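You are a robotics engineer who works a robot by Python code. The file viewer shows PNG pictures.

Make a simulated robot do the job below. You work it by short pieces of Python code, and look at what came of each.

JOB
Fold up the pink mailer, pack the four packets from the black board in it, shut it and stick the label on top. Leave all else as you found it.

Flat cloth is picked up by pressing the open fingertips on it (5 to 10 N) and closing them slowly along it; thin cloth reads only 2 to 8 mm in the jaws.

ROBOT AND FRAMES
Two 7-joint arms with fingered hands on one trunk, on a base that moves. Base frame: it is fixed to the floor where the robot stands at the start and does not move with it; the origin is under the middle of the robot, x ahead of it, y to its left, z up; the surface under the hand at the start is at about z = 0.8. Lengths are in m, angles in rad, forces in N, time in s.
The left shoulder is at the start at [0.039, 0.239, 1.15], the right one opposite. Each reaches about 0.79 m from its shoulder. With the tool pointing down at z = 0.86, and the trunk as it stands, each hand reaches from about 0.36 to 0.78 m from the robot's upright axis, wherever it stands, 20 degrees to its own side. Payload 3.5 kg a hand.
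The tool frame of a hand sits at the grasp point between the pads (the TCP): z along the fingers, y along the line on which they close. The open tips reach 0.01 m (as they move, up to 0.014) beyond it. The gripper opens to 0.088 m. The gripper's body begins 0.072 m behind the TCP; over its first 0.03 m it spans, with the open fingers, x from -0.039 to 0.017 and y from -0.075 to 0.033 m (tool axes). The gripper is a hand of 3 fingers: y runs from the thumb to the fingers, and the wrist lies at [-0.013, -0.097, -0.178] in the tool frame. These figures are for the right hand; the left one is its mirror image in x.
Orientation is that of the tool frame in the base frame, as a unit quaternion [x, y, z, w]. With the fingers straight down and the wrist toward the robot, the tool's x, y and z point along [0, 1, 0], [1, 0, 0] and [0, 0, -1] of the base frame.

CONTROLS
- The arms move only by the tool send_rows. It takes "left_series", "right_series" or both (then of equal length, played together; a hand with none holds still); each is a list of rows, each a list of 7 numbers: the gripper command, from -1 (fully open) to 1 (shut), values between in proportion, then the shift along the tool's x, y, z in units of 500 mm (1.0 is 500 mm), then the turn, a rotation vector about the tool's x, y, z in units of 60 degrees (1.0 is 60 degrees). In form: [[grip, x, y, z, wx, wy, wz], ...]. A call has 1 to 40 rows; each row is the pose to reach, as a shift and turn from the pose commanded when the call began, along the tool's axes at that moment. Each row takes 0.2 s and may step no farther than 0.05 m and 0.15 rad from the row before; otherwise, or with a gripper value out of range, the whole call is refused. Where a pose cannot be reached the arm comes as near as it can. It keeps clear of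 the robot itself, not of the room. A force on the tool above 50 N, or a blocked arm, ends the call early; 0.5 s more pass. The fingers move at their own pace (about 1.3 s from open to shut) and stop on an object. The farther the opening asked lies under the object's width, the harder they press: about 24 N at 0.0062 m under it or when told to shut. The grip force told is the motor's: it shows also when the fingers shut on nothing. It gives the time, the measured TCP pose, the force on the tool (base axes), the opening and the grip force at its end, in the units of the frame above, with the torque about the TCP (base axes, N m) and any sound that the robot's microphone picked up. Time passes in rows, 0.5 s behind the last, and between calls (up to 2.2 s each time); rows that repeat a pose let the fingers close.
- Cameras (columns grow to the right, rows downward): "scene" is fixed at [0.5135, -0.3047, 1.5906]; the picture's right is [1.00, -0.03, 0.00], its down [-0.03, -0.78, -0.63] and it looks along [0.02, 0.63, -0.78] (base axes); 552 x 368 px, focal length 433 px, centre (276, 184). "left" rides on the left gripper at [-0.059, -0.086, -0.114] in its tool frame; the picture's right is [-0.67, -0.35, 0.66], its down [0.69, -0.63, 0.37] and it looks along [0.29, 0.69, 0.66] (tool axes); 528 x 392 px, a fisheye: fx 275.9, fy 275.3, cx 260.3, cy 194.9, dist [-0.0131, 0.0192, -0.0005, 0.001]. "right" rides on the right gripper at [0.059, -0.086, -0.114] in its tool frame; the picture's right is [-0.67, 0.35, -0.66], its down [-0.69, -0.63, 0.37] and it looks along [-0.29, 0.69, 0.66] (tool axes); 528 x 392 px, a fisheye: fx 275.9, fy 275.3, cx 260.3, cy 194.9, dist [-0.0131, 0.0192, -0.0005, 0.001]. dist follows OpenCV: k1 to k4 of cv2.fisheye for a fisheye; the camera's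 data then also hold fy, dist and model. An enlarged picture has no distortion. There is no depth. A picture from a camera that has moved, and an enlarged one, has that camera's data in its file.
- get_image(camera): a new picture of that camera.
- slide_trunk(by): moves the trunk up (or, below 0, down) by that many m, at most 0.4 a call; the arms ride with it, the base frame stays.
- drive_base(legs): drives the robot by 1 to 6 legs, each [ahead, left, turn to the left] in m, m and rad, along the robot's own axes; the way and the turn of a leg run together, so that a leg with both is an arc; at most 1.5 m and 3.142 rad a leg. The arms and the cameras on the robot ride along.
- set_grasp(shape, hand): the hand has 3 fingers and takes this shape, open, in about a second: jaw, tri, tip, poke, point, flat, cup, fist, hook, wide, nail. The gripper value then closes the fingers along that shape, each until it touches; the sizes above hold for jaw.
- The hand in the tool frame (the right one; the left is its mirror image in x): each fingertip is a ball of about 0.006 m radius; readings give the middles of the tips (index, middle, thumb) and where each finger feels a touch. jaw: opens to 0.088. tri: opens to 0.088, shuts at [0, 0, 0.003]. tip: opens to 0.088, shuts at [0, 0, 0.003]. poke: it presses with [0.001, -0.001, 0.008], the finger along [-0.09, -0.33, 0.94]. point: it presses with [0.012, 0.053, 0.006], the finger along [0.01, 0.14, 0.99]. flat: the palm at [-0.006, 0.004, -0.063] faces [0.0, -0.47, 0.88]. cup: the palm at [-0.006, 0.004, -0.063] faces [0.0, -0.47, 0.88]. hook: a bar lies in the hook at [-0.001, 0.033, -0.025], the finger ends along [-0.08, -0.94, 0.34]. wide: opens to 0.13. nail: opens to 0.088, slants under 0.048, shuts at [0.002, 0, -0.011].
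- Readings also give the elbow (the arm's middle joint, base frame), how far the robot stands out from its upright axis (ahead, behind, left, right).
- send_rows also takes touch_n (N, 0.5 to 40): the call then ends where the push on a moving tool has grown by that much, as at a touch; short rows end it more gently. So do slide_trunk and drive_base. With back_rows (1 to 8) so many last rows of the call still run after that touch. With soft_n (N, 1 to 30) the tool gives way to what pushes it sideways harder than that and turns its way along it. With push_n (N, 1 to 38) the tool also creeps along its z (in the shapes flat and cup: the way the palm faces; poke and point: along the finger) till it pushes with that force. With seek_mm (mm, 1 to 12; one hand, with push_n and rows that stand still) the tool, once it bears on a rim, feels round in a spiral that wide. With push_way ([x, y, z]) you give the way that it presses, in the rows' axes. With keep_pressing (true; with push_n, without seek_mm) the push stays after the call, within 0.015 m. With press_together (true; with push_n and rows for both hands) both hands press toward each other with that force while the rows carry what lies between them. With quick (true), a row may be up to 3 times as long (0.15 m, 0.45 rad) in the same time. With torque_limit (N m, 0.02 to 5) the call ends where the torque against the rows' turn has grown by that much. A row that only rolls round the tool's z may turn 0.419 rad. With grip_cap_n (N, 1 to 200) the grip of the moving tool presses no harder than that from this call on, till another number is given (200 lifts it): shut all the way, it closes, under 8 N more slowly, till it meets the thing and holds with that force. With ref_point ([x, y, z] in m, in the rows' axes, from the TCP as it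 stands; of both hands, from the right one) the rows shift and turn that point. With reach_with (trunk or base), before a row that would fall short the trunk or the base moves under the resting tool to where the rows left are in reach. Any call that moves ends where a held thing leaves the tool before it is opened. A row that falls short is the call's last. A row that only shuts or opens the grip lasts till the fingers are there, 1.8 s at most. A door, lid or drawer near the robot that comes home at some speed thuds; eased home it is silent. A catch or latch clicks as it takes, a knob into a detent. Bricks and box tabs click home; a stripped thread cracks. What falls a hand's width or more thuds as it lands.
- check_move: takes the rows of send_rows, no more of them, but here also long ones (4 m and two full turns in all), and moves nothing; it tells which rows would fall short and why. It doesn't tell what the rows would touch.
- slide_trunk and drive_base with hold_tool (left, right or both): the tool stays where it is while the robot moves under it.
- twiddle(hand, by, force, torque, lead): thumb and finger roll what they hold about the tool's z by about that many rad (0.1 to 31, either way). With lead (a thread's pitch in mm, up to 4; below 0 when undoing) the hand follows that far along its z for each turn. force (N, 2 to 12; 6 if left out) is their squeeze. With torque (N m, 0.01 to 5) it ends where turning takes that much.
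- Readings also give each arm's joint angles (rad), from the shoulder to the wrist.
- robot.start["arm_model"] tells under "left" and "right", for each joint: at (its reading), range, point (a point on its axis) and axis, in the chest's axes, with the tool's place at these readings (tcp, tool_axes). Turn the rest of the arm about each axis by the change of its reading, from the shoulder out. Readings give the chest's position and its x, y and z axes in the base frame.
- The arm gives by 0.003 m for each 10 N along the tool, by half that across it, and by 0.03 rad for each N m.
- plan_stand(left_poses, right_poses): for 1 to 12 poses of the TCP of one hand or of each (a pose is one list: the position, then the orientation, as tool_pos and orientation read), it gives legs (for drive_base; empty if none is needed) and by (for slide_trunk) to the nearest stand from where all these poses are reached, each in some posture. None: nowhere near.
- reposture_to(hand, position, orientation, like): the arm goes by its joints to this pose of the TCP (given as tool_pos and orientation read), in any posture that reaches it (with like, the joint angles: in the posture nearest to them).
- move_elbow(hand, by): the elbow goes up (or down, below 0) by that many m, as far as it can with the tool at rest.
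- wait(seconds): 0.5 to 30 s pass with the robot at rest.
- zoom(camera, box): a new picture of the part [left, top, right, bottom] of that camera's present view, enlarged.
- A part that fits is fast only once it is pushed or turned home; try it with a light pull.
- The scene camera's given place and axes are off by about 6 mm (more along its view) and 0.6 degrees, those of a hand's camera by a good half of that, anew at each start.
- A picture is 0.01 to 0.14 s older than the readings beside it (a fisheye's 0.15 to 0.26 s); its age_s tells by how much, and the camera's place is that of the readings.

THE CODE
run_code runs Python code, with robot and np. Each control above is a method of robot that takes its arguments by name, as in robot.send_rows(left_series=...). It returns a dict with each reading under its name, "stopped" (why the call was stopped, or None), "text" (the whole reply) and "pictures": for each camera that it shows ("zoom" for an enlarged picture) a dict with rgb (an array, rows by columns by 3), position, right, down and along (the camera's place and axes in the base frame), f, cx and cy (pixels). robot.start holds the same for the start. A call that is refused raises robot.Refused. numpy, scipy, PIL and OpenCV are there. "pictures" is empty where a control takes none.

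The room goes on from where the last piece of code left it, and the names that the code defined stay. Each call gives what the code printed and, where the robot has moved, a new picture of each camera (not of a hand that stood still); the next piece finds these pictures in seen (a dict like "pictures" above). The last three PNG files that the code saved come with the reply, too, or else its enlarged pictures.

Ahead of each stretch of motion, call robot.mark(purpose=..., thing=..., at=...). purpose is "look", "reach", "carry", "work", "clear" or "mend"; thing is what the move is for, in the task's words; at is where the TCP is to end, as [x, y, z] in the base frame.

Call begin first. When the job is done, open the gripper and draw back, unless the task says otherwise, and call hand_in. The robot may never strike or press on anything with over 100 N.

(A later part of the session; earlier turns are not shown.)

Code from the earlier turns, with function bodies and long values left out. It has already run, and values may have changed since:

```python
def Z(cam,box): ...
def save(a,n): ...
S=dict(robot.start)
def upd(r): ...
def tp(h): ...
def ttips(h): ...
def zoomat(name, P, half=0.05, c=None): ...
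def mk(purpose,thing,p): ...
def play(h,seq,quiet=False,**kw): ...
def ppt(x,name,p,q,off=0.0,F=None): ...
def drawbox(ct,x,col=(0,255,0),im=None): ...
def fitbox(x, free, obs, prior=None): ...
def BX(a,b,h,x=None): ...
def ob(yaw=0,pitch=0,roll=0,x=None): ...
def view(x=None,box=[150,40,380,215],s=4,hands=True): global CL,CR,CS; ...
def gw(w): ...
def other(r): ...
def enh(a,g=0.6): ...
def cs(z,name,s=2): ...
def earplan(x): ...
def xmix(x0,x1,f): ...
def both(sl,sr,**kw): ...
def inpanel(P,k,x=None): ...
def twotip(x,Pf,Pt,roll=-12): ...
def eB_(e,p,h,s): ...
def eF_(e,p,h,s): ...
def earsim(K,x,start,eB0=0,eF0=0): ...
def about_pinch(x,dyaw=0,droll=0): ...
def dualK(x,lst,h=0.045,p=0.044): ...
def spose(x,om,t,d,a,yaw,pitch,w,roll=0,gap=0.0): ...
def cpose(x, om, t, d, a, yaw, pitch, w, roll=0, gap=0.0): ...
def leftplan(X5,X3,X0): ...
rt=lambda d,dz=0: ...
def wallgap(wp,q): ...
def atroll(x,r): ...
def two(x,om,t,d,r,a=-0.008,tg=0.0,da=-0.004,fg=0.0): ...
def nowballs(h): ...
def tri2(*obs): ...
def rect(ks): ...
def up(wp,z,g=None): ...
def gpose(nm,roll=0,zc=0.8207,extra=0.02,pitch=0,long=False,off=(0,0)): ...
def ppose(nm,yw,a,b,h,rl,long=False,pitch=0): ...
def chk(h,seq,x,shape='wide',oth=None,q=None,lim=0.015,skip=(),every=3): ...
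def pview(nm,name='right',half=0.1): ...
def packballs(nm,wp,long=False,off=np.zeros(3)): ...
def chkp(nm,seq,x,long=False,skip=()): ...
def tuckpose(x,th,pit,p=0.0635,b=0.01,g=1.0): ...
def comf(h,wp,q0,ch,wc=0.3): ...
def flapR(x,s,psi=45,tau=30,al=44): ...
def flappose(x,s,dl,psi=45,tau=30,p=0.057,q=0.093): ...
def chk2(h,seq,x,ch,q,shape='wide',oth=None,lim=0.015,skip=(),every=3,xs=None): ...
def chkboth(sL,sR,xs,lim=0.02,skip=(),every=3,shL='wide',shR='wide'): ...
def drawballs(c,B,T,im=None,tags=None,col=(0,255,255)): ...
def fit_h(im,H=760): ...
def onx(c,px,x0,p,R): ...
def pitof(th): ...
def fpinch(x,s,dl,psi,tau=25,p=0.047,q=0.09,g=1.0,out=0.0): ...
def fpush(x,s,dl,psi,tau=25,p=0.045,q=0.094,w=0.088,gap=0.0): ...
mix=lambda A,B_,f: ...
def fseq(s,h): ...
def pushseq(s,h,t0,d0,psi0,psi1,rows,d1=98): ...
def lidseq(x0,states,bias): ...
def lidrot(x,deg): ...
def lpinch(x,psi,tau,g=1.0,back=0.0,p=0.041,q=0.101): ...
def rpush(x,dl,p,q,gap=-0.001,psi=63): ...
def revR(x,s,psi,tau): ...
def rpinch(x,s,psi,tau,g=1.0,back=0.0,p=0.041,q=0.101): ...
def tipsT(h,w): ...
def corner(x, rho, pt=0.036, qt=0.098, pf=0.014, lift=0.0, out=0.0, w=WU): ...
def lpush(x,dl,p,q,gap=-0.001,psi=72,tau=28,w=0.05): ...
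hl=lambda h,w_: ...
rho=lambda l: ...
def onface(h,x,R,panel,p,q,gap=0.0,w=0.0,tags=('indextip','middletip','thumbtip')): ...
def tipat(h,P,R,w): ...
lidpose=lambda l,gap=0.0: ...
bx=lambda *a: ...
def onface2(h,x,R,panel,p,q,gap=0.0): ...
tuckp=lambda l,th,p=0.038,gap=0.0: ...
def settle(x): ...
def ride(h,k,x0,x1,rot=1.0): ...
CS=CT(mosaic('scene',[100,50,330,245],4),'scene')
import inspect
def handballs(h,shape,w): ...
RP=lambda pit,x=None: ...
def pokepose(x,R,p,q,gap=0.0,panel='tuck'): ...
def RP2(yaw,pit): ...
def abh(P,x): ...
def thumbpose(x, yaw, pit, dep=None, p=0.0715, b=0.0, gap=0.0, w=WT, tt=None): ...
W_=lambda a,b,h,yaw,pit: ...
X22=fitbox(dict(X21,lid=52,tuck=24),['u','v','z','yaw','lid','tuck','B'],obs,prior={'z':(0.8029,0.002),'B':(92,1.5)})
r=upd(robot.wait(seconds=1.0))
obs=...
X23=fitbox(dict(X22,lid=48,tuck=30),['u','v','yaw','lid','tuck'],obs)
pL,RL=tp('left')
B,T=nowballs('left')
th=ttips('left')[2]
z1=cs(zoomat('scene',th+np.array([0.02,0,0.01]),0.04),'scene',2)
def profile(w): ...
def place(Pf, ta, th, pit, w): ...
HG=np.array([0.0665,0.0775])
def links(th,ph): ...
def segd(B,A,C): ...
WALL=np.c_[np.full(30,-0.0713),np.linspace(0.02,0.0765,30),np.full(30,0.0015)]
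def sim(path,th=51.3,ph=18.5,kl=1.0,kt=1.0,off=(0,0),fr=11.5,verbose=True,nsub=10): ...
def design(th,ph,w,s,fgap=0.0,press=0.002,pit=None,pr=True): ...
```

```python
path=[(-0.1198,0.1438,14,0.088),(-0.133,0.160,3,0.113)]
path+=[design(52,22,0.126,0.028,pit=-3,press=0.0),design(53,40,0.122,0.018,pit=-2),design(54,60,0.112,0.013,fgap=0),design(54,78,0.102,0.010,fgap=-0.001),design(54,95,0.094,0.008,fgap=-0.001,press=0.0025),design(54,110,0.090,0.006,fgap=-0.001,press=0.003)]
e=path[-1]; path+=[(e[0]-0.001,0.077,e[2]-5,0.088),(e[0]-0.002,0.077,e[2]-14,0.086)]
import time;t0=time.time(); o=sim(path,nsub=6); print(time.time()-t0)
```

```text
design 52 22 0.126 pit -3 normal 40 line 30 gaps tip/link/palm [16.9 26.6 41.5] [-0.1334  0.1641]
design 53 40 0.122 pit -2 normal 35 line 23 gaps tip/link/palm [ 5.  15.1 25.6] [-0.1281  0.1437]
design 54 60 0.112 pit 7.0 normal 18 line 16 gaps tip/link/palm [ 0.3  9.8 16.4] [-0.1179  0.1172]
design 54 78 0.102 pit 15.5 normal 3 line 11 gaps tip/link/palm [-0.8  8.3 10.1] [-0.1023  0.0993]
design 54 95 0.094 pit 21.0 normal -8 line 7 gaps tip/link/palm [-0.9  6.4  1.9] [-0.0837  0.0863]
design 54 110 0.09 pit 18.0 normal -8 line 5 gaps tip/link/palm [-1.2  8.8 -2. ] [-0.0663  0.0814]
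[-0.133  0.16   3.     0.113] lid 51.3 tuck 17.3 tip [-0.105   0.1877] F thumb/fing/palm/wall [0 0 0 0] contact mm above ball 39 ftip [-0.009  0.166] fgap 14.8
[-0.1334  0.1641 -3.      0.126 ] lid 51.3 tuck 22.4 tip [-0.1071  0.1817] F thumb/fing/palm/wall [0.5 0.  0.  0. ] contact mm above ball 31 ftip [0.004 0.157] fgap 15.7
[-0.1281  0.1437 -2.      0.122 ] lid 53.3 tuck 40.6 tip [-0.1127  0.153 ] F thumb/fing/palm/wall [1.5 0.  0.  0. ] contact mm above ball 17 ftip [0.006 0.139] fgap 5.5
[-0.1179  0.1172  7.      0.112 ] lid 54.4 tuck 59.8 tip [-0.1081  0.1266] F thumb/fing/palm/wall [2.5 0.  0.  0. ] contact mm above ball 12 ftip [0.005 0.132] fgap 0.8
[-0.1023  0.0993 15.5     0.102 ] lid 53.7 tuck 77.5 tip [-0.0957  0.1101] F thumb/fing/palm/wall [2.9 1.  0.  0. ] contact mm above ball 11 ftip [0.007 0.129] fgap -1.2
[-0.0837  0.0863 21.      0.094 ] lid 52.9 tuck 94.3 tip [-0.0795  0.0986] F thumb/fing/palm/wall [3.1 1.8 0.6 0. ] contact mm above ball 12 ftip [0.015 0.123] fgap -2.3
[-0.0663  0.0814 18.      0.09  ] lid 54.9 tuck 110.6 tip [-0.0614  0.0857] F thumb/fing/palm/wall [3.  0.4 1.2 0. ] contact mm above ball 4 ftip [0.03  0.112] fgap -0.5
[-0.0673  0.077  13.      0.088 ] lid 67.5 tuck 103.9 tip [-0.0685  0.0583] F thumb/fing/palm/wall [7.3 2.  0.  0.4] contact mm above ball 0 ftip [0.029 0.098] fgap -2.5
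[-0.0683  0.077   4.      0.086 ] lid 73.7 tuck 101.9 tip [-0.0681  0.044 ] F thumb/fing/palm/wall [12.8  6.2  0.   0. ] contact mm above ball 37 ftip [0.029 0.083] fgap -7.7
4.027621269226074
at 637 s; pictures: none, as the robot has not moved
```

```python
path=[(-0.1198,0.1438,14,0.088),(-0.133,0.160,3,0.113)]
path+=[design(52,22,0.126,0.028,pit=-3,press=0.0),design(53,40,0.122,0.019,pit=-1),design(54,60,0.112,0.014,fgap=0),design(53.5,78,0.102,0.011,fgap=-0.001),design(52.5,95,0.094,0.008,fgap=-0.001,press=0.0025),design(52,111,0.090,0.007,fgap=-0.001,press=0.003)]
e=path[-1]; path+=[(-0.068,0.080,e[2]-5,0.088),(-0.074,0.077,e[2]-11,0.088)]
o=sim(path,nsub=6)
for kl,kt,off in ((0.7,1.4,(0,0)),(1.4,0.7,(0,0)),(1,1,(0.002,0.003)),(1,1,(-0.002,0.003)),(1,1,(0.002,-0.003)),(1,1,(-0.002,-0.003))):
    o=np.array(sim(path,kl=kl,kt=kt,off=off,verbose=False,nsub=5)); print(kl,kt,off,[(round(a),round(b)) for a,b in o[2:,:2]],np.round(o[-4:,2:],3).tolist())
```

```text
design 52 22 0.126 pit -3 normal 40 line 30 gaps tip/link/palm [16.9 26.6 41.5] [-0.1334  0.1641]
design 53 40 0.122 pit -1 normal 35 line 23 gaps tip/link/palm [ 6.1 16.  26.3] [-0.1283  0.1429]
design 54 60 0.112 pit 7.5 normal 18 line 16 gaps tip/link/palm [ 0.2  9.7 16.4] [-0.1182  0.1164]
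design 53.5 78 0.102 pit 16.0 normal 2 line 11 gaps tip/link/palm [-1.   7.8  9.7] [-0.1021  0.099 ]
design 52.5 95 0.094 pit 19.5 normal -7 line 8 gaps tip/link/palm [-0.9  6.4  1.9] [-0.0834  0.0902]
design 52 111 0.09 pit 16.5 normal -6 line 6 gaps tip/link/palm [-0.9  9.  -2.9] [-0.0648  0.0848]
[-0.133  0.16   3.     0.113] lid 51.3 tuck 17.3 tip [-0.105   0.1877] F thumb/fing/palm/wall [0 0 0 0] contact mm above ball 39 ftip [-0.009  0.166] fgap 14.8
[-0.1334  0.1641 -3.      0.126 ] lid 51.3 tuck 22.4 tip [-0.1071  0.1817] F thumb/fing/palm/wall [0.5 0.  0.  0. ] contact mm above ball 31 ftip [0.004 0.157] fgap 15.7
[-0.1283  0.1429 -1.      0.122 ] lid 53.4 tuck 40.3 tip [-0.1128  0.153 ] F thumb/fing/palm/wall [1.7 0.  0.  0. ] contact mm above ball 17 ftip [0.005 0.141] fgap 6.7
[-0.1182  0.1164  7.5     0.112 ] lid 54.0 tuck 60.1 tip [-0.1076  0.1274] F thumb/fing/palm/wall [2.3 0.  0.  0. ] contact mm above ball 15 ftip [0.004 0.132] fgap 0.2
[-0.1021  0.099  16.      0.102 ] lid 53.2 tuck 77.3 tip [-0.0956  0.1118] F thumb/fing/palm/wall [3.1 1.1 0.  0. ] contact mm above ball 13 ftip [0.007 0.13 ] fgap -1.4
[-0.0834  0.0902 19.5     0.094 ] lid 51.4 tuck 94.2 tip [-0.0791  0.1023] F thumb/fing/palm/wall [3.3 1.8 0.1 0. ] contact mm above ball 12 ftip [0.016 0.125] fgap -2.2
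[-0.0648  0.0848 16.5     0.09  ] lid 53.2 tuck 111.7 tip [-0.0598  0.0889] F thumb/fing/palm/wall [3.1 0.  1.2 0. ] contact mm above ball 4 ftip [0.032 0.113] fgap 0.2
[-0.068  0.08  11.5    0.088] lid 66.9 tuck 103.8 tip [-0.0687  0.0597] F thumb/fing/palm/wall [6.2 2.1 0.  1.6] contact mm above ball 0 ftip [0.029 0.099] fgap -2.6
[-0.074  0.077  5.5    0.088] lid 67.8 tuck 103.4 tip [-0.069   0.0577] F thumb/fing/palm/wall [7.6 6.  0.  3. ] contact mm above ball 55 ftip [0.025 0.085] fgap -7.5
0.7 1.4 (0, 0) [(56, 37), (72, 28), (79, 26), (85, 22), (89, 15), (89, 12), (89, 13)] [[-0.136, 0.067], [-0.137, 0.062], [-0.138, 0.065], [-0.138, 0.063]]
1.4 0.7 (0, 0) [(52, 42), (53, 61), (53, 78), (52, 95), (53, 112), (56, 109), (58, 98)] [[-0.078, 0.1], [-0.059, 0.089], [-0.063, 0.083], [-0.076, 0.084]]
1 1 (0.002, 0.003) [(53, 40), (55, 61), (51, 79), (50, 95), (52, 113), (62, 107), (66, 104)] [[-0.077, 0.106], [-0.058, 0.092], [-0.066, 0.071], [-0.069, 0.062]]
1 1 (-0.002, 0.003) [(53, 37), (54, 57), (52, 74), (50, 92), (52, 110), (64, 105), (64, 104)] [[-0.081, 0.107], [-0.062, 0.093], [-0.068, 0.066], [-0.069, 0.066]]
1 1 (0.002, -0.003) [(53, 45), (54, 63), (54, 80), (53, 97), (55, 114), (58, 108), (60, 92)] [[-0.077, 0.097], [-0.058, 0.086], [-0.065, 0.08], [-0.083, 0.082]]
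1 1 (-0.002, -0.003) [(54, 41), (56, 59), (56, 76), (55, 94), (55, 110), (68, 103), (69, 103)] [[-0.081, 0.094], [-0.062, 0.086], [-0.069, 0.058], [-0.069, 0.054]]
at 637 s; pictures: none, as the robot has not moved
```

```python
src=inspect.getsource(sim).replace('ta_*0.9','ta_*0.35').replace('tb_*4.0','tb_*1.8').replace('range(400)','range(1200)'); exec(src)
path=[(-0.1198,0.1438,14,0.088),(-0.132,0.158,4,0.112)]
path+=[design(52,22,0.124,0.030,pit=-1,press=0.0),design(54,40,0.116,0.022,pit=3,press=0.0015),design(54.5,60,0.106,0.018,fgap=0),design(54,78,0.098,0.013,fgap=-0.001),design(52.5,95,0.092,0.009,fgap=-0.001,press=0.0025),design(52,111,0.090,0.007,fgap=-0.001,press=0.003)]
e=path[-1]; path+=[(-0.066,0.078,13,0.088),(-0.072,0.075,10,0.088),(-0.084,0.070,10,0.088)]
o=sim(path,nsub=5)
for kl,kt,off in ((0.7,1.4,(0,0)),(1.4,0.7,(0,0)),(1,1,(0.002,0.003)),(1,1,(-0.002,0.003)),(1,1,(0.002,-0.003)),(1,1,(-0.002,-0.003))):
    o=np.array(sim(path,kl=kl,kt=kt,off=off,verbose=False,nsub=4)); print(kl,kt,off,[(round(a),round(b)) for a,b in o[2:,:2]],np.round(o[-4:,2:],3).tolist())
```

```text
design 52 22 0.124 pit -1 normal 37 line 30 gaps tip/link/palm [17.9 27.4 43.3] [-0.1332  0.1619]
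design 54 40 0.116 pit 3 normal 29 line 22 gaps tip/link/palm [ 3.9 13.8 29.2] [-0.1301  0.1353]
design 54.5 60 0.106 pit 13.5 normal 9 line 16 gaps tip/link/palm [ 0.   9.1 21.3] [-0.1172  0.1094]
design 54 78 0.098 pit 20.5 normal -5 line 11 gaps tip/link/palm [-1.   7.6 13.9] [-0.1009  0.0951]
design 52.5 95 0.092 pit 22.0 normal -10 line 8 gaps tip/link/palm [-0.8  5.1  3.2] [-0.0827  0.0891]
design 52 111 0.09 pit 16.5 normal -6 line 6 gaps tip/link/palm [-0.9  9.  -2.9] [-0.0648  0.0848]
[-0.132  0.158  4.     0.112] lid 51.3 tuck 17.3 tip [-0.105   0.1877] F thumb/fing/palm/wall [0 0 0 0] contact mm above ball 40 ftip [-0.009  0.166] fgap 14.8
[-0.1332  0.1619 -1.      0.124 ] lid 51.3 tuck 22.2 tip [-0.107   0.1819] F thumb/fing/palm/wall [0.5 0.  0.  0. ] contact mm above ball 33 ftip [0.003 0.16 ] fgap 16.7
[-0.1301  0.1353  3.      0.116 ] lid 51.9 tuck 41.7 tip [-0.1106  0.1561] F thumb/fing/palm/wall [1.9 0.  0.  0. ] contact mm above ball 28 ftip [-0.003  0.142] fgap 0.4
[-0.1172  0.1094 13.5     0.106 ] lid 53.4 tuck 59.8 tip [-0.1072  0.1296] F thumb/fing/palm/wall [2.8 1.4 0.  0. ] contact mm above ball 22 ftip [-0.003  0.136] fgap -1.7
[-0.1009  0.0951 20.5     0.098 ] lid 53.0 tuck 75.8 tip [-0.0966  0.1135] F thumb/fing/palm/wall [3.7 1.9 0.  0. ] contact mm above ball 18 ftip [0.002 0.133] fgap -2.4
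[-0.0827  0.0891 22.      0.092 ] lid 50.6 tuck 93.3 tip [-0.0796  0.1051] F thumb/fing/palm/wall [3.4 2.5 0.  0. ] contact mm above ball 16 ftip [0.013 0.127] fgap -3.2
[-0.0648  0.0848 16.5     0.09  ] lid 53.2 tuck 111.7 tip [-0.0598  0.0889] F thumb/fing/palm/wall [3.1 0.  1.2 0. ] contact mm above ball 4 ftip [0.032 0.113] fgap 0.2
[-0.066  0.078 13.     0.088] lid 64.8 tuck 106.1 tip [-0.0666  0.0643] F thumb/fing/palm/wall [7.5 2.4 0.  0. ] contact mm above ball 59 ftip [0.031 0.099] fgap -3.1
[-0.072  0.075 10.     0.088] lid 67.8 tuck 103.4 tip [-0.069   0.0576] F thumb/fing/palm/wall [5.8 5.7 0.  3. ] contact mm above ball 56 ftip [0.026 0.091] fgap -7.1
[-0.084  0.07  10.     0.088] lid 66.1 tuck 103.8 tip [-0.069   0.0616] F thumb/fing/palm/wall [0.  6.4 0.  2.7] contact mm above ball 71 ftip [0.014 0.086] fgap -8.0
0.7 1.4 (0, 0) [(53, 40), (54, 58), (53, 75), (50, 91), (53, 111), (67, 104), (71, 102), (70, 102)] [[-0.061, 0.089], [-0.068, 0.058], [-0.069, 0.051], [-0.069, 0.052]]
1.4 0.7 (0, 0) [(51, 43), (53, 61), (53, 77), (51, 95), (53, 112), (57, 110), (59, 105), (62, 105)] [[-0.059, 0.089], [-0.062, 0.082], [-0.068, 0.079], [-0.069, 0.07]]
1 1 (0.002, 0.003) [(52, 42), (52, 61), (51, 78), (48, 94), (52, 113), (56, 111), (57, 106), (60, 98)] [[-0.058, 0.092], [-0.061, 0.084], [-0.067, 0.082], [-0.076, 0.077]]
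1 1 (-0.002, 0.003) [(52, 38), (53, 56), (53, 74), (50, 90), (52, 110), (63, 107), (67, 104), (67, 104)] [[-0.062, 0.093], [-0.066, 0.068], [-0.069, 0.06], [-0.069, 0.059]]
1 1 (0.002, -0.003) [(52, 46), (54, 63), (54, 79), (52, 96), (55, 113), (58, 110), (59, 105), (63, 104)] [[-0.058, 0.086], [-0.063, 0.08], [-0.069, 0.078], [-0.069, 0.069]]
1 1 (-0.002, -0.003) [(53, 41), (56, 58), (55, 75), (54, 93), (55, 110), (70, 104), (70, 103), (70, 103)] [[-0.062, 0.086], [-0.068, 0.053], [-0.069, 0.054], [-0.069, 0.054]]
at 637 s; pictures: none, as the robot has not moved
```

```python
x=dict(X23,z=0.8035)
def P3(p2,x,b=0.001,yaw=-8):
    ta,th,pit,w=p2; R=ob(yaw,pit,0,x); return (BX(ta,b,th,x)-R@tipsT('left',w)[2],R,gw(w))
def dense(path,ns):
    out=[]
    for a,b,n in zip(path[:-1],path[1:],ns): out+=[tuple(np.array(a)*(1-f)+np.array(b)*f) for f in np.arange(1,n+1)/n]
    return out
print(abh(ttips('left'),x))
seq=[P3(p,x) for p in dense(path[:6],[3,2,4,4,3])]
chk('left',seq,dict(x,lid=50,tuck=78),'wide',nowballs('right'),lim=0.02,skip=('tuck','lid'))
mk('work','fold the tuck of the pink mailer',seq[-1][0])
r=play('left',seq); print(other(r),S['left_fingertips'],S['left_moment'],abh(ttips('left'),x))
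view(dict(x,lid=49.5,tuck=76),box=[110,40,290,190],s=5)
```

```text
[[-0.0219 -0.0154  0.168 ]
 [-0.0196 -0.0014  0.1676]
 [-0.1175  0.0025  0.1445]]
0 0.0 [ 0.7  0.8 -1.2  2.   0.6 -1.1  1.2] [0.13 0.56 1.15] []
3 0.0 [ 0.9  0.7 -1.2  2.   0.8 -1.2  1.2] [0.16 0.55 1.16] []
6 0.0 [ 0.8  0.7 -1.2  1.9  0.8 -1.2  1.2] [0.16 0.54 1.16] []
9 0.0 [ 0.8  0.7 -1.2  1.9  0.7 -1.1  1.2] [0.14 0.54 1.14] []
12 0.0 [ 0.7  0.7 -1.2  1.9  0.4 -0.9  1.2] [0.12 0.54 1.12] []
15 0.0 [ 0.6  0.7 -1.2  1.8  0.2 -0.8  1.2] [0.1  0.53 1.1 ] []
left p [0.4349 0.2712 0.9193] y [ 0.878 -0.298  0.374] z [ 0.354 -0.119 -0.928] F [-12.3  -2.1  12.3] w 0.1226 gf 4.6 elb [0.098 0.535 1.102] q [ 0.56  0.66 -1.15  1.87  0.16 -0.78  1.18]
t 641.4 stopped None chest z 1.306
   touch [[-0.0081, 0.0451, -0.0426], [0.009, 0.06, -0.0035], [0.0035, -0.0307, -0.0443]] []
[] [[-0.0052, 0.0658, -0.0098], [0.0091, 0.0649, -0.006], [-0.0027, -0.0665, -0.0085]] [0.11, -0.88, 0.14] [[ 0.0049 -0.0209  0.1498]
 [ 0.0075 -0.0068  0.1459]
 [-0.1158 -0.0015  0.0991]]
at 645 s; pictures: scene, left, a.png, b.png
```

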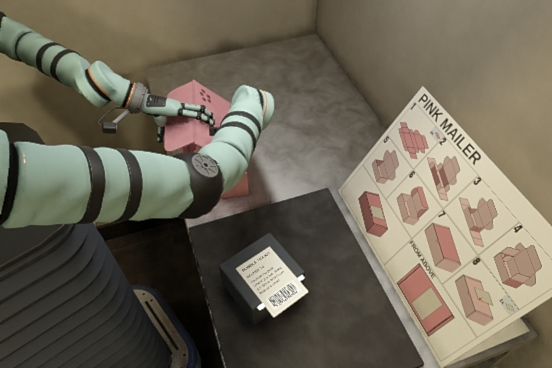

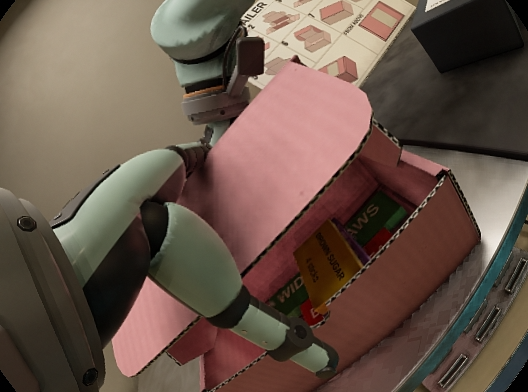

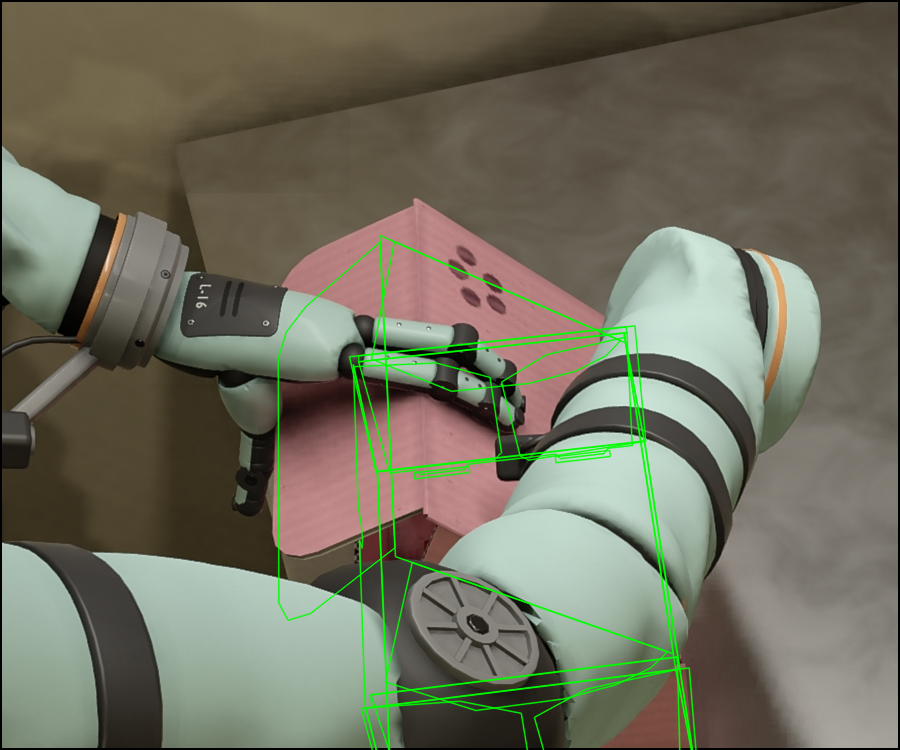

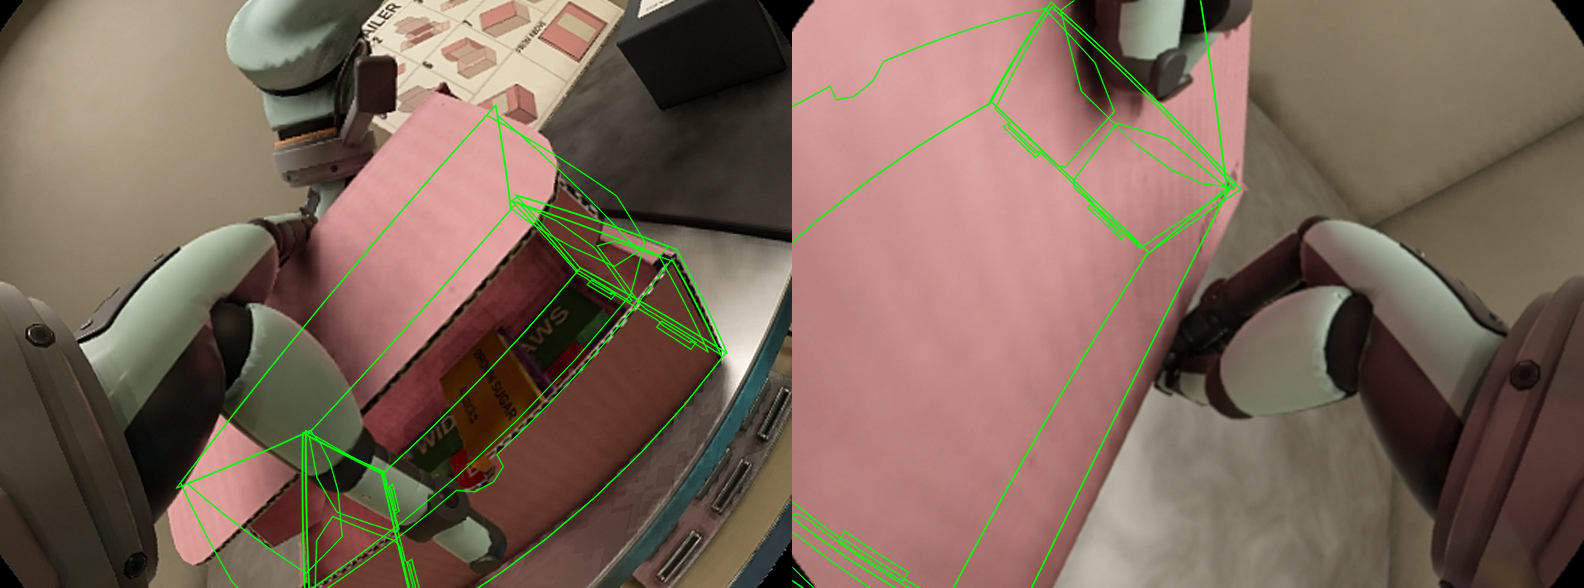

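```python
obs=[(CS,416,199,'lid',0.1345,0.103,-0.0015),(CS,424,517,'lid',0.1345,-0.103,-0.0015),(CS,274,540,'tuck',0.0715,-0.078,-0.0015),(CL,444,86,'lid',0.1345,-0.103,-0.0015),(CL,556,185,'tuck',0.0715,-0.078,-0.0015),(CL,193,565,'tuck',0.0715,0.078,-0.0015),(CL,678,252,'oR',0.080,-0.072,-0.0015),(CL,724,352,'F',0,-0.112,-0.0015),(CR,455,190,'oL',0.080,0.0705,-0.0015),(CS,692,667,'oR',0.080,0.0705,-0.0015)]
X24=fitbox(dict(x,lid=38,tuck=70),['u','v','yaw','lid','tuck','B'],obs,prior={'B':(92,2)})
pL,RL=tp('left')
print('tip',abh(ppt(X24,'tuck',0.0715,0),X24),(ppt(X24,'tuck',0.0715,0)-pL)@RL,'crease',abh(ppt(X24,'tuck',0,-0.01),X24),(ppt(X24,'tuck',0,-0.01)-pL)@RL)
print(abh(np.array([pL+RL@np.array(t) for t in S['left_touch']]),X24))
save(drawbox(CS,X24),'a.png'); save(np.hstack([drawbox(CL,X24),drawbox(CR,X24)]),'b.png')
z1=cs(zoomat('scene',BX(-0.04,0,0.14,X24),0.07),'scene',1.5); z2=cs(Z('left',[330,60,528,260]),'left',1.04)
h=min(z1['rgb'].shape[0],z2['rgb'].shape[0]); save(np.hstack([enh(z1['rgb'])[:h],enh(z2['rgb'])[:h]]),'c.png')
```

```text
{'u': 0.4888, 'v': 0.2699, 'z': 0.8035, 'yaw': -11.3, 'F': 90.5, 'pitch': 0, 'roll': 0, 'B': 92.7, 'lid': 42.1, 'eBR': 90, 'eFR': 90, 'oR': 90, 'tR': 180, 'tuck': 66.5, 't1R': 76, 'oL': 90, 'eBL': 90, 'eFL': 90, 'tL': 180, 't1L': 78, 'dL': 89, 'dR': 89} res mm [1.  3.  1.3 2.  5.2 0.6 1.8 2.6 0.2 0.4]
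tip [-0.0952  0.      0.1472] [ 0.0039 -0.0283 -0.0449] crease [-0.0286 -0.01    0.1732] [ 0.0026  0.0439 -0.0438]
[[-0.0285 -0.0208  0.1725]
 [ 0.0019 -0.0074  0.1418]
 [-0.0973 -0.0001  0.1457]]
at 648 s; pictures: a.png, b.png, c.png
```

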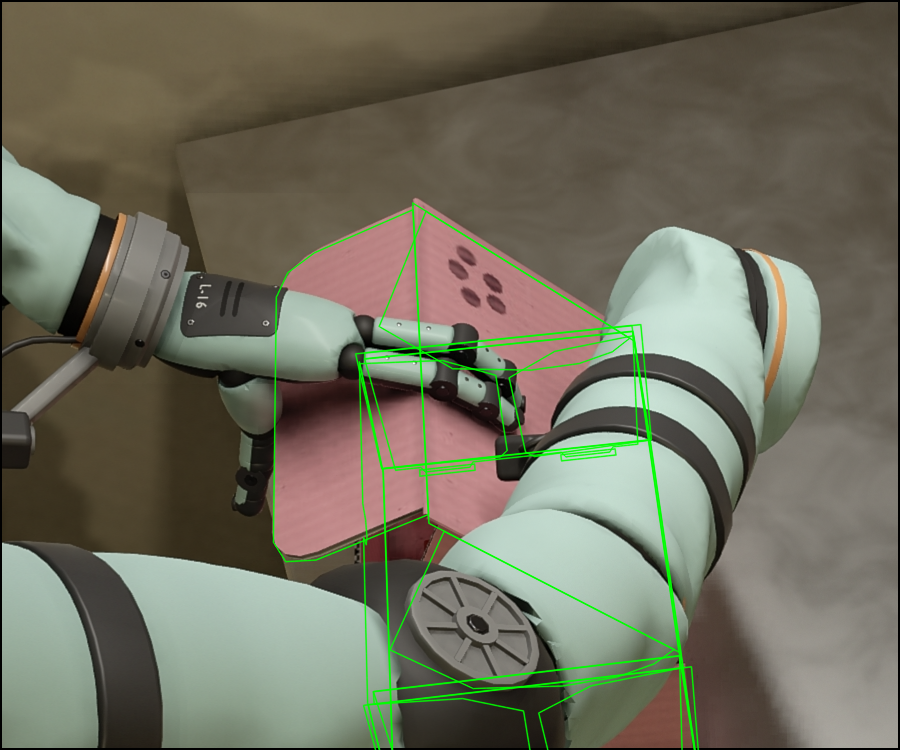

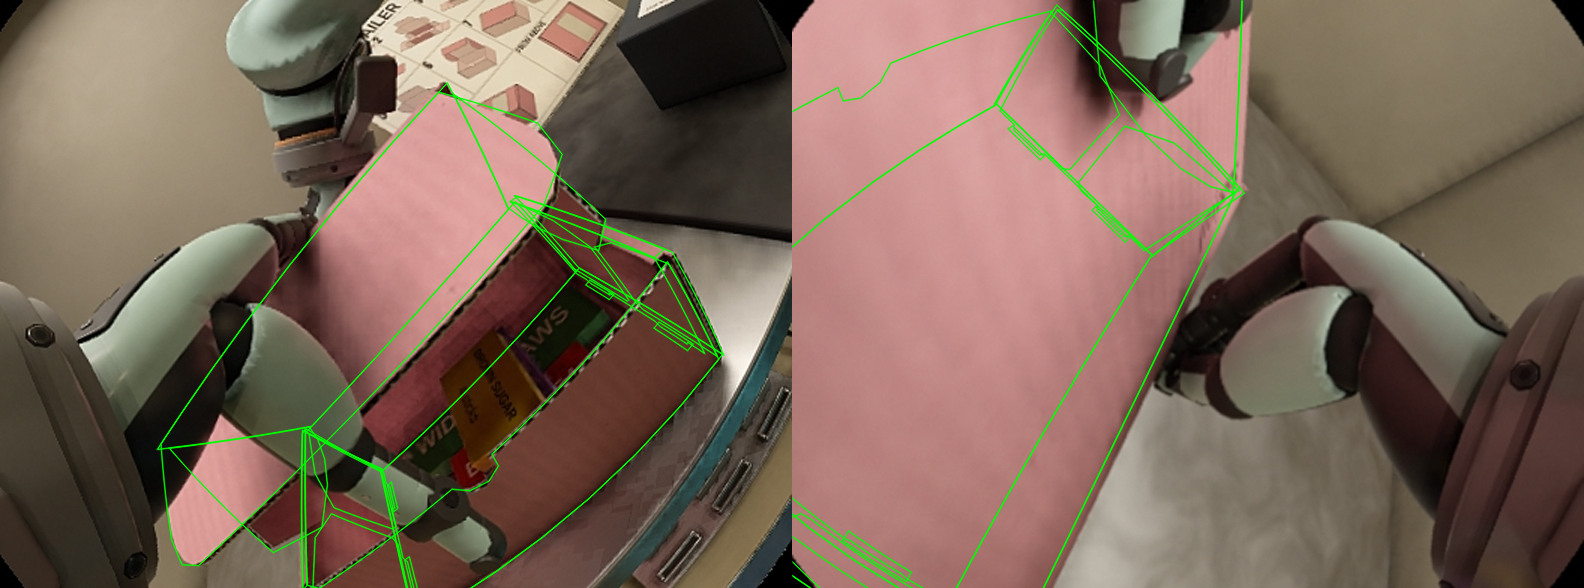

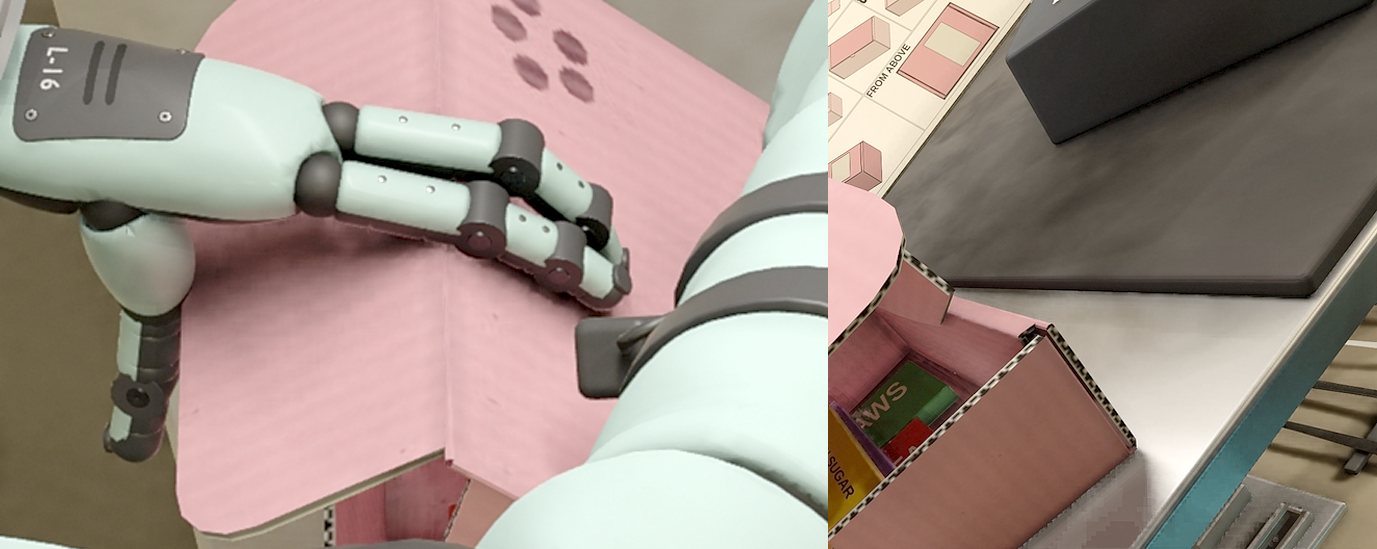

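```python
def profile2(w):
    I=lambda vs:[np.interp(w,[0,0.04,0.088,0.13],[v[i] for v in vs]) for i in range(2)]
    ix=[(.026,-.06),I([(.022,-.026),(.037,-.028),(.05,-.036),(.057,-.046)]),I([(.013,-.008),(.031,-.008),(.052,-.014),(.067,-.028)]),I([(.006,.003),(.026,.003),(.049,.001),(.0703,-.013)])]
    tb=[(-.0236,-.0723),I([(-.021,-.044),(-.034,-.043),(-.038,-.046),(-.043,-.049)]),I([(-.015,-.016),(-.033,-.015),(-.047,-.019),(-.060,-.028)]),I([(-.007,.003),(-.0266,.0015),(-.05,.0),(-.0716,-.0127)])]
    tb=np.array(tb); tb=np.vstack([tb[0],0.35*tb[0]+0.65*tb[1],tb[1:]])
    return np.c_[tb,[.012,.0135,.009,.0075,.0062]],np.c_[np.array(ix),[.009,.008,.007,.006]],np.array([(.014,-.069,.010),(-.035,-.099,.014)])
import math
def seg_seg(A,B,rA,rB,P,Q):
    # tapered link A-B against segment P-Q: best of the end-point cases
    best=None
    ax,ay=A;bx,by=B;px,py=P;qx,qy=Q; dx,dy=qx-px,qy-py; ex,ey=bx-ax,by-ay; dd=dx*dx+dy*dy; ee=ex*ex+ey*ey; le=math.sqrt(ee)
    for (cx,cy,r) in ((ax,ay,rA),(bx,by,rB)):
        t=min(1,max(0,((cx-px)*dx+(cy-py)*dy)/dd)); sx,sy=px+t*dx,py+t*dy; d=math.hypot(sx-cx,sy-cy); g=d-r-0.0015
        if best is None or g<best[0]: best=(g,sx,sy,(sx-cx)/d,(sy-cy)/d)
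    sl=(rB-rA)/le
    for (sx,sy) in (P,Q):
        u=((sx-ax)*ex+(sy-ay)*ey)/le; v=abs((sx-ax)*ey-(sy-ay)*ex)/le; t=min(1,max(0,(u+v*sl)/le)); cx,cy=ax+t*ex,ay+t*ey; d=math.hypot(sx-cx,sy-cy); g=d-(rA+t*(rB-rA))-0.0015
        if g<best[0]: best=(g,sx,sy,(sx-cx)/d,(sy-cy)/d)
    return best
class Sim:
    def __init__(s,th,ph,mu=0.5,kl=1,kt=1,off=(0,0),muw=0.4,phmax=47):
        s.q=np.radians([th,ph,0,0]); s.mu=mu;s.kl=kl;s.kt=kt;s.off=off;s.br={};s.prev=None;s.muw=muw;s.phmax=phmax;s.F={}
    def geo(s,cmd):
        ta,thh,pit,w=cmd; Ps=profile2(w); c,sn=math.cos(math.radians(pit)),math.sin(math.radians(pit)); t0=Ps[0][-1,:2]
        return [np.c_[ta+s.off[0]+(P[:,0]-t0[0])*c+(P[:,1]-t0[1])*sn,thh+s.off[1]+(P[:,0]-t0[0])*sn-(P[:,1]-t0[1])*c,P[:,2]] for P in Ps]+[np.array([(-0.0713,0.02,0.0015),(-0.0713,0.0765,0.0015)])]
    def step(s,cmd,nit=150):
        G0=s.geo(cmd); KC=4000.; cr=lambda r,f:r[0]*f[1]-r[1]*f[0]
        for it in range(nit):
            th,ph,al,be=s.q; C=HG+0.1345*np.array([-math.sin(th),math.cos(th)]); T=C+0.0715*np.array([-math.sin(th+ph),math.cos(th+ph)])
            G=[g.copy() for g in G0]
            for k,a in ((0,al),(1,be)):
                d=G[k][:,:2]-G[k][0,:2]; G[k][:,:2]=G[k][0,:2]+d@np.array([[math.cos(a),math.sin(a)],[-math.sin(a),math.cos(a)]])
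            Q=np.zeros(4); s.F={}; nb={}
            for k,g in enumerate(G):
                for pn,(P,Qq) in enumerate(((HG,C),(C,T))):
                    bs=[seg_seg(g[j,:2],g[j+1,:2],g[j,2],g[j+1,2],P,Qq)+(j,) for j in range(len(g)-1)]; b=min(bs)
                    if b[0]>=0: continue
                    p=np.array(b[1:3]); n=np.array(b[3:5]); t=np.array([-n[1],n[0]]); N=-b[0]*KC; j=b[5]
                    if pn==1 and np.linalg.norm(p-C)<1e-6: continue
                    e=(g[j+1,:2]-g[j,:2]); e/=np.linalg.norm(e); Mg=np.array([e,[-e[1],e[0]]]); e2=(Qq-P)/np.linalg.norm(Qq-P); Mp=np.array([e2,[-e2[1],e2[0]]])
                    Tt=0
                    if (k,pn) in s.br:
                        T0,j0,lg,lp=s.br[(k,pn)]; e0=g[j0+1,:2]-g[j0,:2]; e0/=np.linalg.norm(e0); M0=np.array([e0,[-e0[1],e0[0]]])
                        Tt=T0+KC*0.5*((g[j0,:2]+lg@M0)-(P+lp@Mp))@t
                    m=s.muw if k==3 else s.mu; Tt=max(-m*N,min(m*N,Tt)); nb[(k,pn)]=(Tt,j,Mg@(p-g[j,:2]),Mp@(p-P))
                    f=N*n+Tt*t; s.F[(k,pn)]=(round(N,1),round(Tt/N,2),round(np.linalg.norm(p-g[-1,:2])*1000))
                    Q[0]+=cr(p-HG,f)
                    if pn==1: Q[1]+=cr(p-C,f)
                    if k<2: Q[2+k]-=cr(p-g[0,:2],f)
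            s.br=nb; thd,phd=math.degrees(th),math.degrees(ph); s.phmax=max(s.phmax,phd); tm=0.1+0.0017*(s.phmax-47)
            Q[0]-=s.kl*0.005*(thd-41.5); Q[0]=np.sign(Q[0])*max(abs(Q[0])-s.kl*0.0575,0); Q[1]-=s.kt*(tm-0.0032*(s.phmax-phd)); Q[2]-=3.4*al; Q[3]-=2.5*be
            s.q=s.q+np.clip(Q*np.array([0.003,0.018,0.012,0.015]),-0.003,0.003)
            if np.abs(Q).max()<0.004: break
        s.T=T
    def run(s,path,v=0.0007,verbose=True):
        out=[]
        for a,b in zip(path[:-1],path[1:]):
            a=np.array(a);b=np.array(b); n=int(max(np.linalg.norm((b-a)[:2]),abs(b[2]-a[2])*0.0015,abs(b[3]-a[3]))/v)+1; fm=0
            for f in np.arange(1,n+1)/n: s.step(a*(1-f)+b*f); fm=max([fm]+[c[0] for c in s.F.values()])
            s.step(b,600); d=np.degrees(s.q); out.append((round(d[0]),round(d[1]),s.F.get((0,1),(0,0,-1))[2],fm))
            if verbose: print(np.round(b,4),'lid %.1f tuck %.1f'%tuple(d[:2]),'tip',np.round(s.T,4),'defl',np.round(d[2:],1),{('tfpw'[k]+'LT'[p]):v for (k,p),v in s.F.items()})
        return out
import copy
t0=time.time(); S0={}
for mu in (0.3,0.6,1.0):
    s=Sim(51.3,18.5,mu=mu); print(mu); s.run(path[:6]); S0[mu]=s
print(time.time()-t0)
```

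```text
0.3
[-0.132  0.158  4.     0.112] lid 51.3 tuck 16.9 tip [-0.1048  0.1882] defl [0. 0.] {}
[-0.1332  0.1619 -1.      0.124 ] lid 49.6 tuck 21.6 tip [-0.1036  0.1877] defl [-1.  0.] {'tT': (np.float64(1.6), np.float64(0.21), 40)}
[-0.1301  0.1353  3.      0.116 ] lid 49.3 tuck 41.3 tip [-0.1069  0.1646] defl [-2.5  3. ] {'tT': (np.float64(3.6), np.float64(0.3), 38), 'fL': (np.float64(2.2), np.float64(0.3), 7)}
[-0.1172  0.1094 13.5     0.106 ] lid 50.8 tuck 57.6 tip [-0.1056  0.1399] defl [-3.4  4.5] {'tT': (np.float64(4.4), np.float64(0.3), 33), 'fL': (np.float64(3.2), np.float64(0.3), 7)}
[-0.1009  0.0951 20.5     0.098 ] lid 50.5 tuck 73.3 tip [-0.0967  0.1234] defl [-3.7  4.8] {'tT': (np.float64(4.4), np.float64(0.3), 29), 'fL': (np.float64(3.4), np.float64(0.3), 7)}
0.6
[-0.132  0.158  4.     0.112] lid 51.3 tuck 16.9 tip [-0.1048  0.1882] defl [0. 0.] {}
[-0.1332  0.1619 -1.      0.124 ] lid 49.6 tuck 21.6 tip [-0.1036  0.1877] defl [-1.  0.] {'tT': (np.float64(1.6), np.float64(0.21), 40)}
[-0.1301  0.1353  3.      0.116 ] lid 49.2 tuck 40.8 tip [-0.1069  0.1653] defl [-2.9  3. ] {'tT': (np.float64(4.2), np.float64(0.37), 39), 'fL': (np.float64(2.5), np.float64(0.6), 7)}
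[-0.1172  0.1094 13.5     0.106 ] lid 49.5 tuck 56.8 tip [-0.1044  0.1449] defl [-3.8  6.2] {'tT': (np.float64(5.4), np.float64(0.37), 38), 'fL': (np.float64(4.5), np.float64(0.6), 6)}
[-0.1009  0.0951 20.5     0.098 ] lid 48.6 tuck 70.1 tip [-0.0971  0.1322] defl [-5.3  5.9] {'tT': (np.float64(7.6), np.float64(0.49), 38), 'fL': (np.float64(10.5), np.float64(0.57), 5)}
1.0
[-0.132  0.158  4.     0.112] lid 51.3 tuck 16.9 tip [-0.1048  0.1882] defl [0. 0.] {}
[-0.1332  0.1619 -1.      0.124 ] lid 49.6 tuck 21.6 tip [-0.1036  0.1877] defl [-1.  0.] {'tT': (np.float64(1.6), np.float64(0.21), 40)}
[-0.1301  0.1353  3.      0.116 ] lid 49.3 tuck 40.7 tip [-0.1069  0.1653] defl [-2.9  2.9] {'tT': (np.float64(4.3), np.float64(0.38), 39), 'fL': (np.float64(2.7), np.float64(1.0), 7)}
[-0.1172  0.1094 13.5     0.106 ] lid 49.5 tuck 56.7 tip [-0.1044  0.1449] defl [-3.8  6.1] {'tT': (np.float64(5.6), np.float64(0.37), 38), 'fL': (np.float64(4.6), np.float64(1.0), 6)}
[-0.1009  0.0951 20.5     0.098 ] lid 48.4 tuck 70.3 tip [-0.0968  0.1323] defl [-5.   5.7] {'tT': (np.float64(7.2), np.float64(0.48), 38), 'fL': (np.float64(11.2), np.float64(1.0), 49)}
17.158980131149292
at 648 s; pictures: none, as the robot has not moved
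```

```python
_p2=profile2
def profile2(w):
    tb,ix,pm=_p2(w); tb=tb.copy(); tb[1,:2]=0.55*tb[0,:2]+0.45*tb[2,:2]; tb[1,2]=0.0145; tb[2,2]=0.0105; return tb,ix,pm
def fresh(mu,kl=1,kt=1,off=(0,0)):
    s=Sim(44.8,66.5,mu=mu,kl=kl,kt=kt,off=off,phmax=66.5); s.q[2:]=np.radians([-8,9]); s.step(now2,60); return s
now2=(-0.1035,0.098,21.5,0.098)
def pr_(s):
    d=np.degrees(s.q); print(np.round(d,1),np.round(s.T,4),s.F)
pa=[now2,(-0.112,0.106,14,0.114),(-0.116,0.115,5,0.124),(-0.115,0.121,0,0.127)]
pb=[design(53,80,0.112,0.007,fgap=0.0,press=0.004),design(52.5,95,0.102,0.006,fgap=0.0,press=0.005),design(52,111,0.096,0.005,fgap=0.0,press=0.005)]
for mu in (0.3,0.6,1.0):
    s=fresh(mu); print(mu); pr_(s); s.run(pa+pb)
```

```text
design 53 80 0.112 pit 7.5 normal 18 line 11 gaps tip/link/palm [0.2 9.5 4.4] [-0.0994  0.104 ]
design 52.5 95 0.102 pit 11.5 normal 7 line 8 gaps tip/link/palm [-0.1  9.5  1.1] [-0.0824  0.0938]
design 52 111 0.096 pit 10.5 normal 4 line 6 gaps tip/link/palm [-0.3 10.  -1.3] [-0.0637  0.0872]
0.3
[47.3 67.5 -4.   7.5] [-0.0972  0.1389] {(0, 1): (np.float64(5.9), np.float64(0.3), 42), (1, 0): (np.float64(6.0), np.float64(0.29), 6)}
[-0.112  0.106 14.     0.114] lid 48.5 tuck 69.6 tip [-0.0973  0.1331] defl [-2.5  0.6] {'tT': (np.float64(3.1), np.float64(0.3), 32), 'fL': (np.float64(1.8), np.float64(0.29), 54)}
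[-0.116  0.115  5.     0.124] lid 49.0 tuck 68.8 tip [-0.0983  0.1322] defl [-2.   0.9] {'tT': (np.float64(2.3), np.float64(0.24), 25), 'fL': (np.float64(0.7), np.float64(0.3), 7)}
[-0.115  0.121  0.     0.127] lid 50.0 tuck 67.1 tip [-0.1002  0.1314] defl [-2.2  1.1] {'tT': (np.float64(2.2), np.float64(0.28), 19), 'fL': (np.float64(0.8), np.float64(0.3), 7)}
[-0.0994  0.104   7.5     0.112 ] lid 50.7 tuck 80.9 tip [-0.0911  0.1152] defl [-3.1  1.7] {'tT': (np.float64(2.8), np.float64(0.3), 15), 'fL': (np.float64(1.3), np.float64(0.3), 7)}
[-0.0824  0.0938 11.5     0.102 ] lid 50.4 tuck 95.4 tip [-0.0773  0.104 ] defl [-3.5  1.6] {'tT': (np.float64(3.1), np.float64(0.3), 13), 'fL': (np.float64(1.2), np.float64(0.27), 7), 'pL': (np.float64(1.4), np.float64(0.3), 51)}
[-0.0637  0.0872 10.5     0.096 ] lid 49.8 tuck 119.5 tip [-0.0496  0.0942] defl [-1.2  1.3] {'tL': (np.float64(11.1), np.float64(-0.3), 82), 'tT': (np.float64(15.7), np.float64(-0.3), 64), 'fL': (np.float64(1.0), np.float64(0.3), 7), 'pL': (np.float64(11.5), np.float64(0.23), 34)}
0.6
[46.9 66.4 -4.5  7.2] [-0.0974  0.1412] {(0, 1): (np.float64(7.4), np.float64(0.4), 44), (1, 0): (np.float64(8.8), np.float64(0.6), 44)}
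[-0.112  0.106 14.     0.114] lid 48.1 tuck 68.6 tip [-0.0975  0.1352] defl [-3.6  0.5] {'tT': (np.float64(4.3), np.float64(0.6), 34), 'fL': (np.float64(5.0), np.float64(0.6), 54)}
[-0.116  0.115  5.     0.124] lid 48.9 tuck 68.5 tip [-0.0983  0.133 ] defl [-2.5  1. ] {'tT': (np.float64(2.6), np.float64(0.5), 26), 'fL': (np.float64(0.8), np.float64(0.6), 7)}
[-0.115  0.121  0.     0.127] lid 48.9 tuck 68.1 tip [-0.0986  0.1334] defl [-2.4  2. ] {'tT': (np.float64(2.3), np.float64(0.52), 22), 'fL': (np.float64(1.6), np.float64(0.6), 7)}
[-0.0994  0.104   7.5     0.112 ] lid 49.5 tuck 80.9 tip [-0.0902  0.1186] defl [-3.6  2.7] {'tT': (np.float64(3.4), np.float64(0.6), 18), 'fL': (np.float64(2.1), np.float64(0.6), 7), 'pL': (np.float64(2.0), np.float64(0.6), 59)}
[-0.0824  0.0938 11.5     0.102 ] lid 50.2 tuck 94.9 tip [-0.0778  0.105 ] defl [-3.9  1.7] {'tT': (np.float64(3.5), np.float64(0.6), 14), 'fL': (np.float64(1.4), np.float64(0.57), 7), 'pL': (np.float64(3.3), np.float64(0.6), 51)}
[-0.0637  0.0872 10.5     0.096 ] lid 49.6 tuck 119.8 tip [-0.0492  0.0944] defl [-1.1  1.4] {'tL': (np.float64(10.0), np.float64(-0.59), 82), 'tT': (np.float64(15.0), np.float64(-0.15), 64), 'fL': (np.float64(1.2), np.float64(0.55), 7), 'pL': (np.float64(12.7), np.float64(0.51), 34)}
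1.0
[46.4 65.7 -5.7  7.1] [-0.0971  0.1434] {(0, 1): (np.float64(8.3), np.float64(0.89), 47), (1, 0): (np.float64(13.0), np.float64(0.45), 43)}
[-0.112  0.106 14.     0.114] lid 45.1 tuck 67.2 tip [-0.0949  0.1454] defl [-5.8  4.2] {'tT': (np.float64(8.4), np.float64(0.9), 44), 'fL': (np.float64(27.4), np.float64(0.99), 53)}
[-0.116  0.115  5.     0.124] lid 48.6 tuck 68.0 tip [-0.0983  0.1345] defl [-3.5  0.9] {'tT': (np.float64(3.4), np.float64(0.91), 27), 'fL': (np.float64(3.1), np.float64(0.94), 64)}
[-0.115  0.121  0.     0.127] lid 48.0 tuck 68.7 tip [-0.0973  0.1355] defl [-3.   2.7] {'tT': (np.float64(2.7), np.float64(0.9), 24), 'fL': (np.float64(2.3), np.float64(1.0), 7), 'pL': (np.float64(2.2), np.float64(1.0), 62)}
[-0.0994  0.104   7.5     0.112 ] lid 49.2 tuck 80.3 tip [-0.0905  0.1197] defl [-4.1  2.9] {'tT': (np.float64(4.0), np.float64(0.89), 19), 'fL': (np.float64(2.5), np.float64(1.0), 7), 'pL': (np.float64(4.0), np.float64(0.99), 59)}
[-0.0824  0.0938 11.5     0.102 ] lid 49.5 tuck 94.0 tip [-0.0783  0.1073] defl [-4.8  2.1] {'tT': (np.float64(4.4), np.float64(1.0), 15), 'fL': (np.float64(1.9), np.float64(0.97), 7), 'pL': (np.float64(9.1), np.float64(1.0), 51)}
[-0.0637  0.0872 10.5     0.096 ] lid 49.3 tuck 119.5 tip [-0.0491  0.0951] defl [-1.4  1.5] {'tL': (np.float64(7.4), np.float64(-0.7), 83), 'tT': (np.float64(13.6), np.float64(-0.0), 78), 'fL': (np.float64(1.5), np.float64(0.91), 7), 'pL': (np.float64(15.5), np.float64(0.85), 34)}
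at 648 s; pictures: none, as the robot has not moved
```

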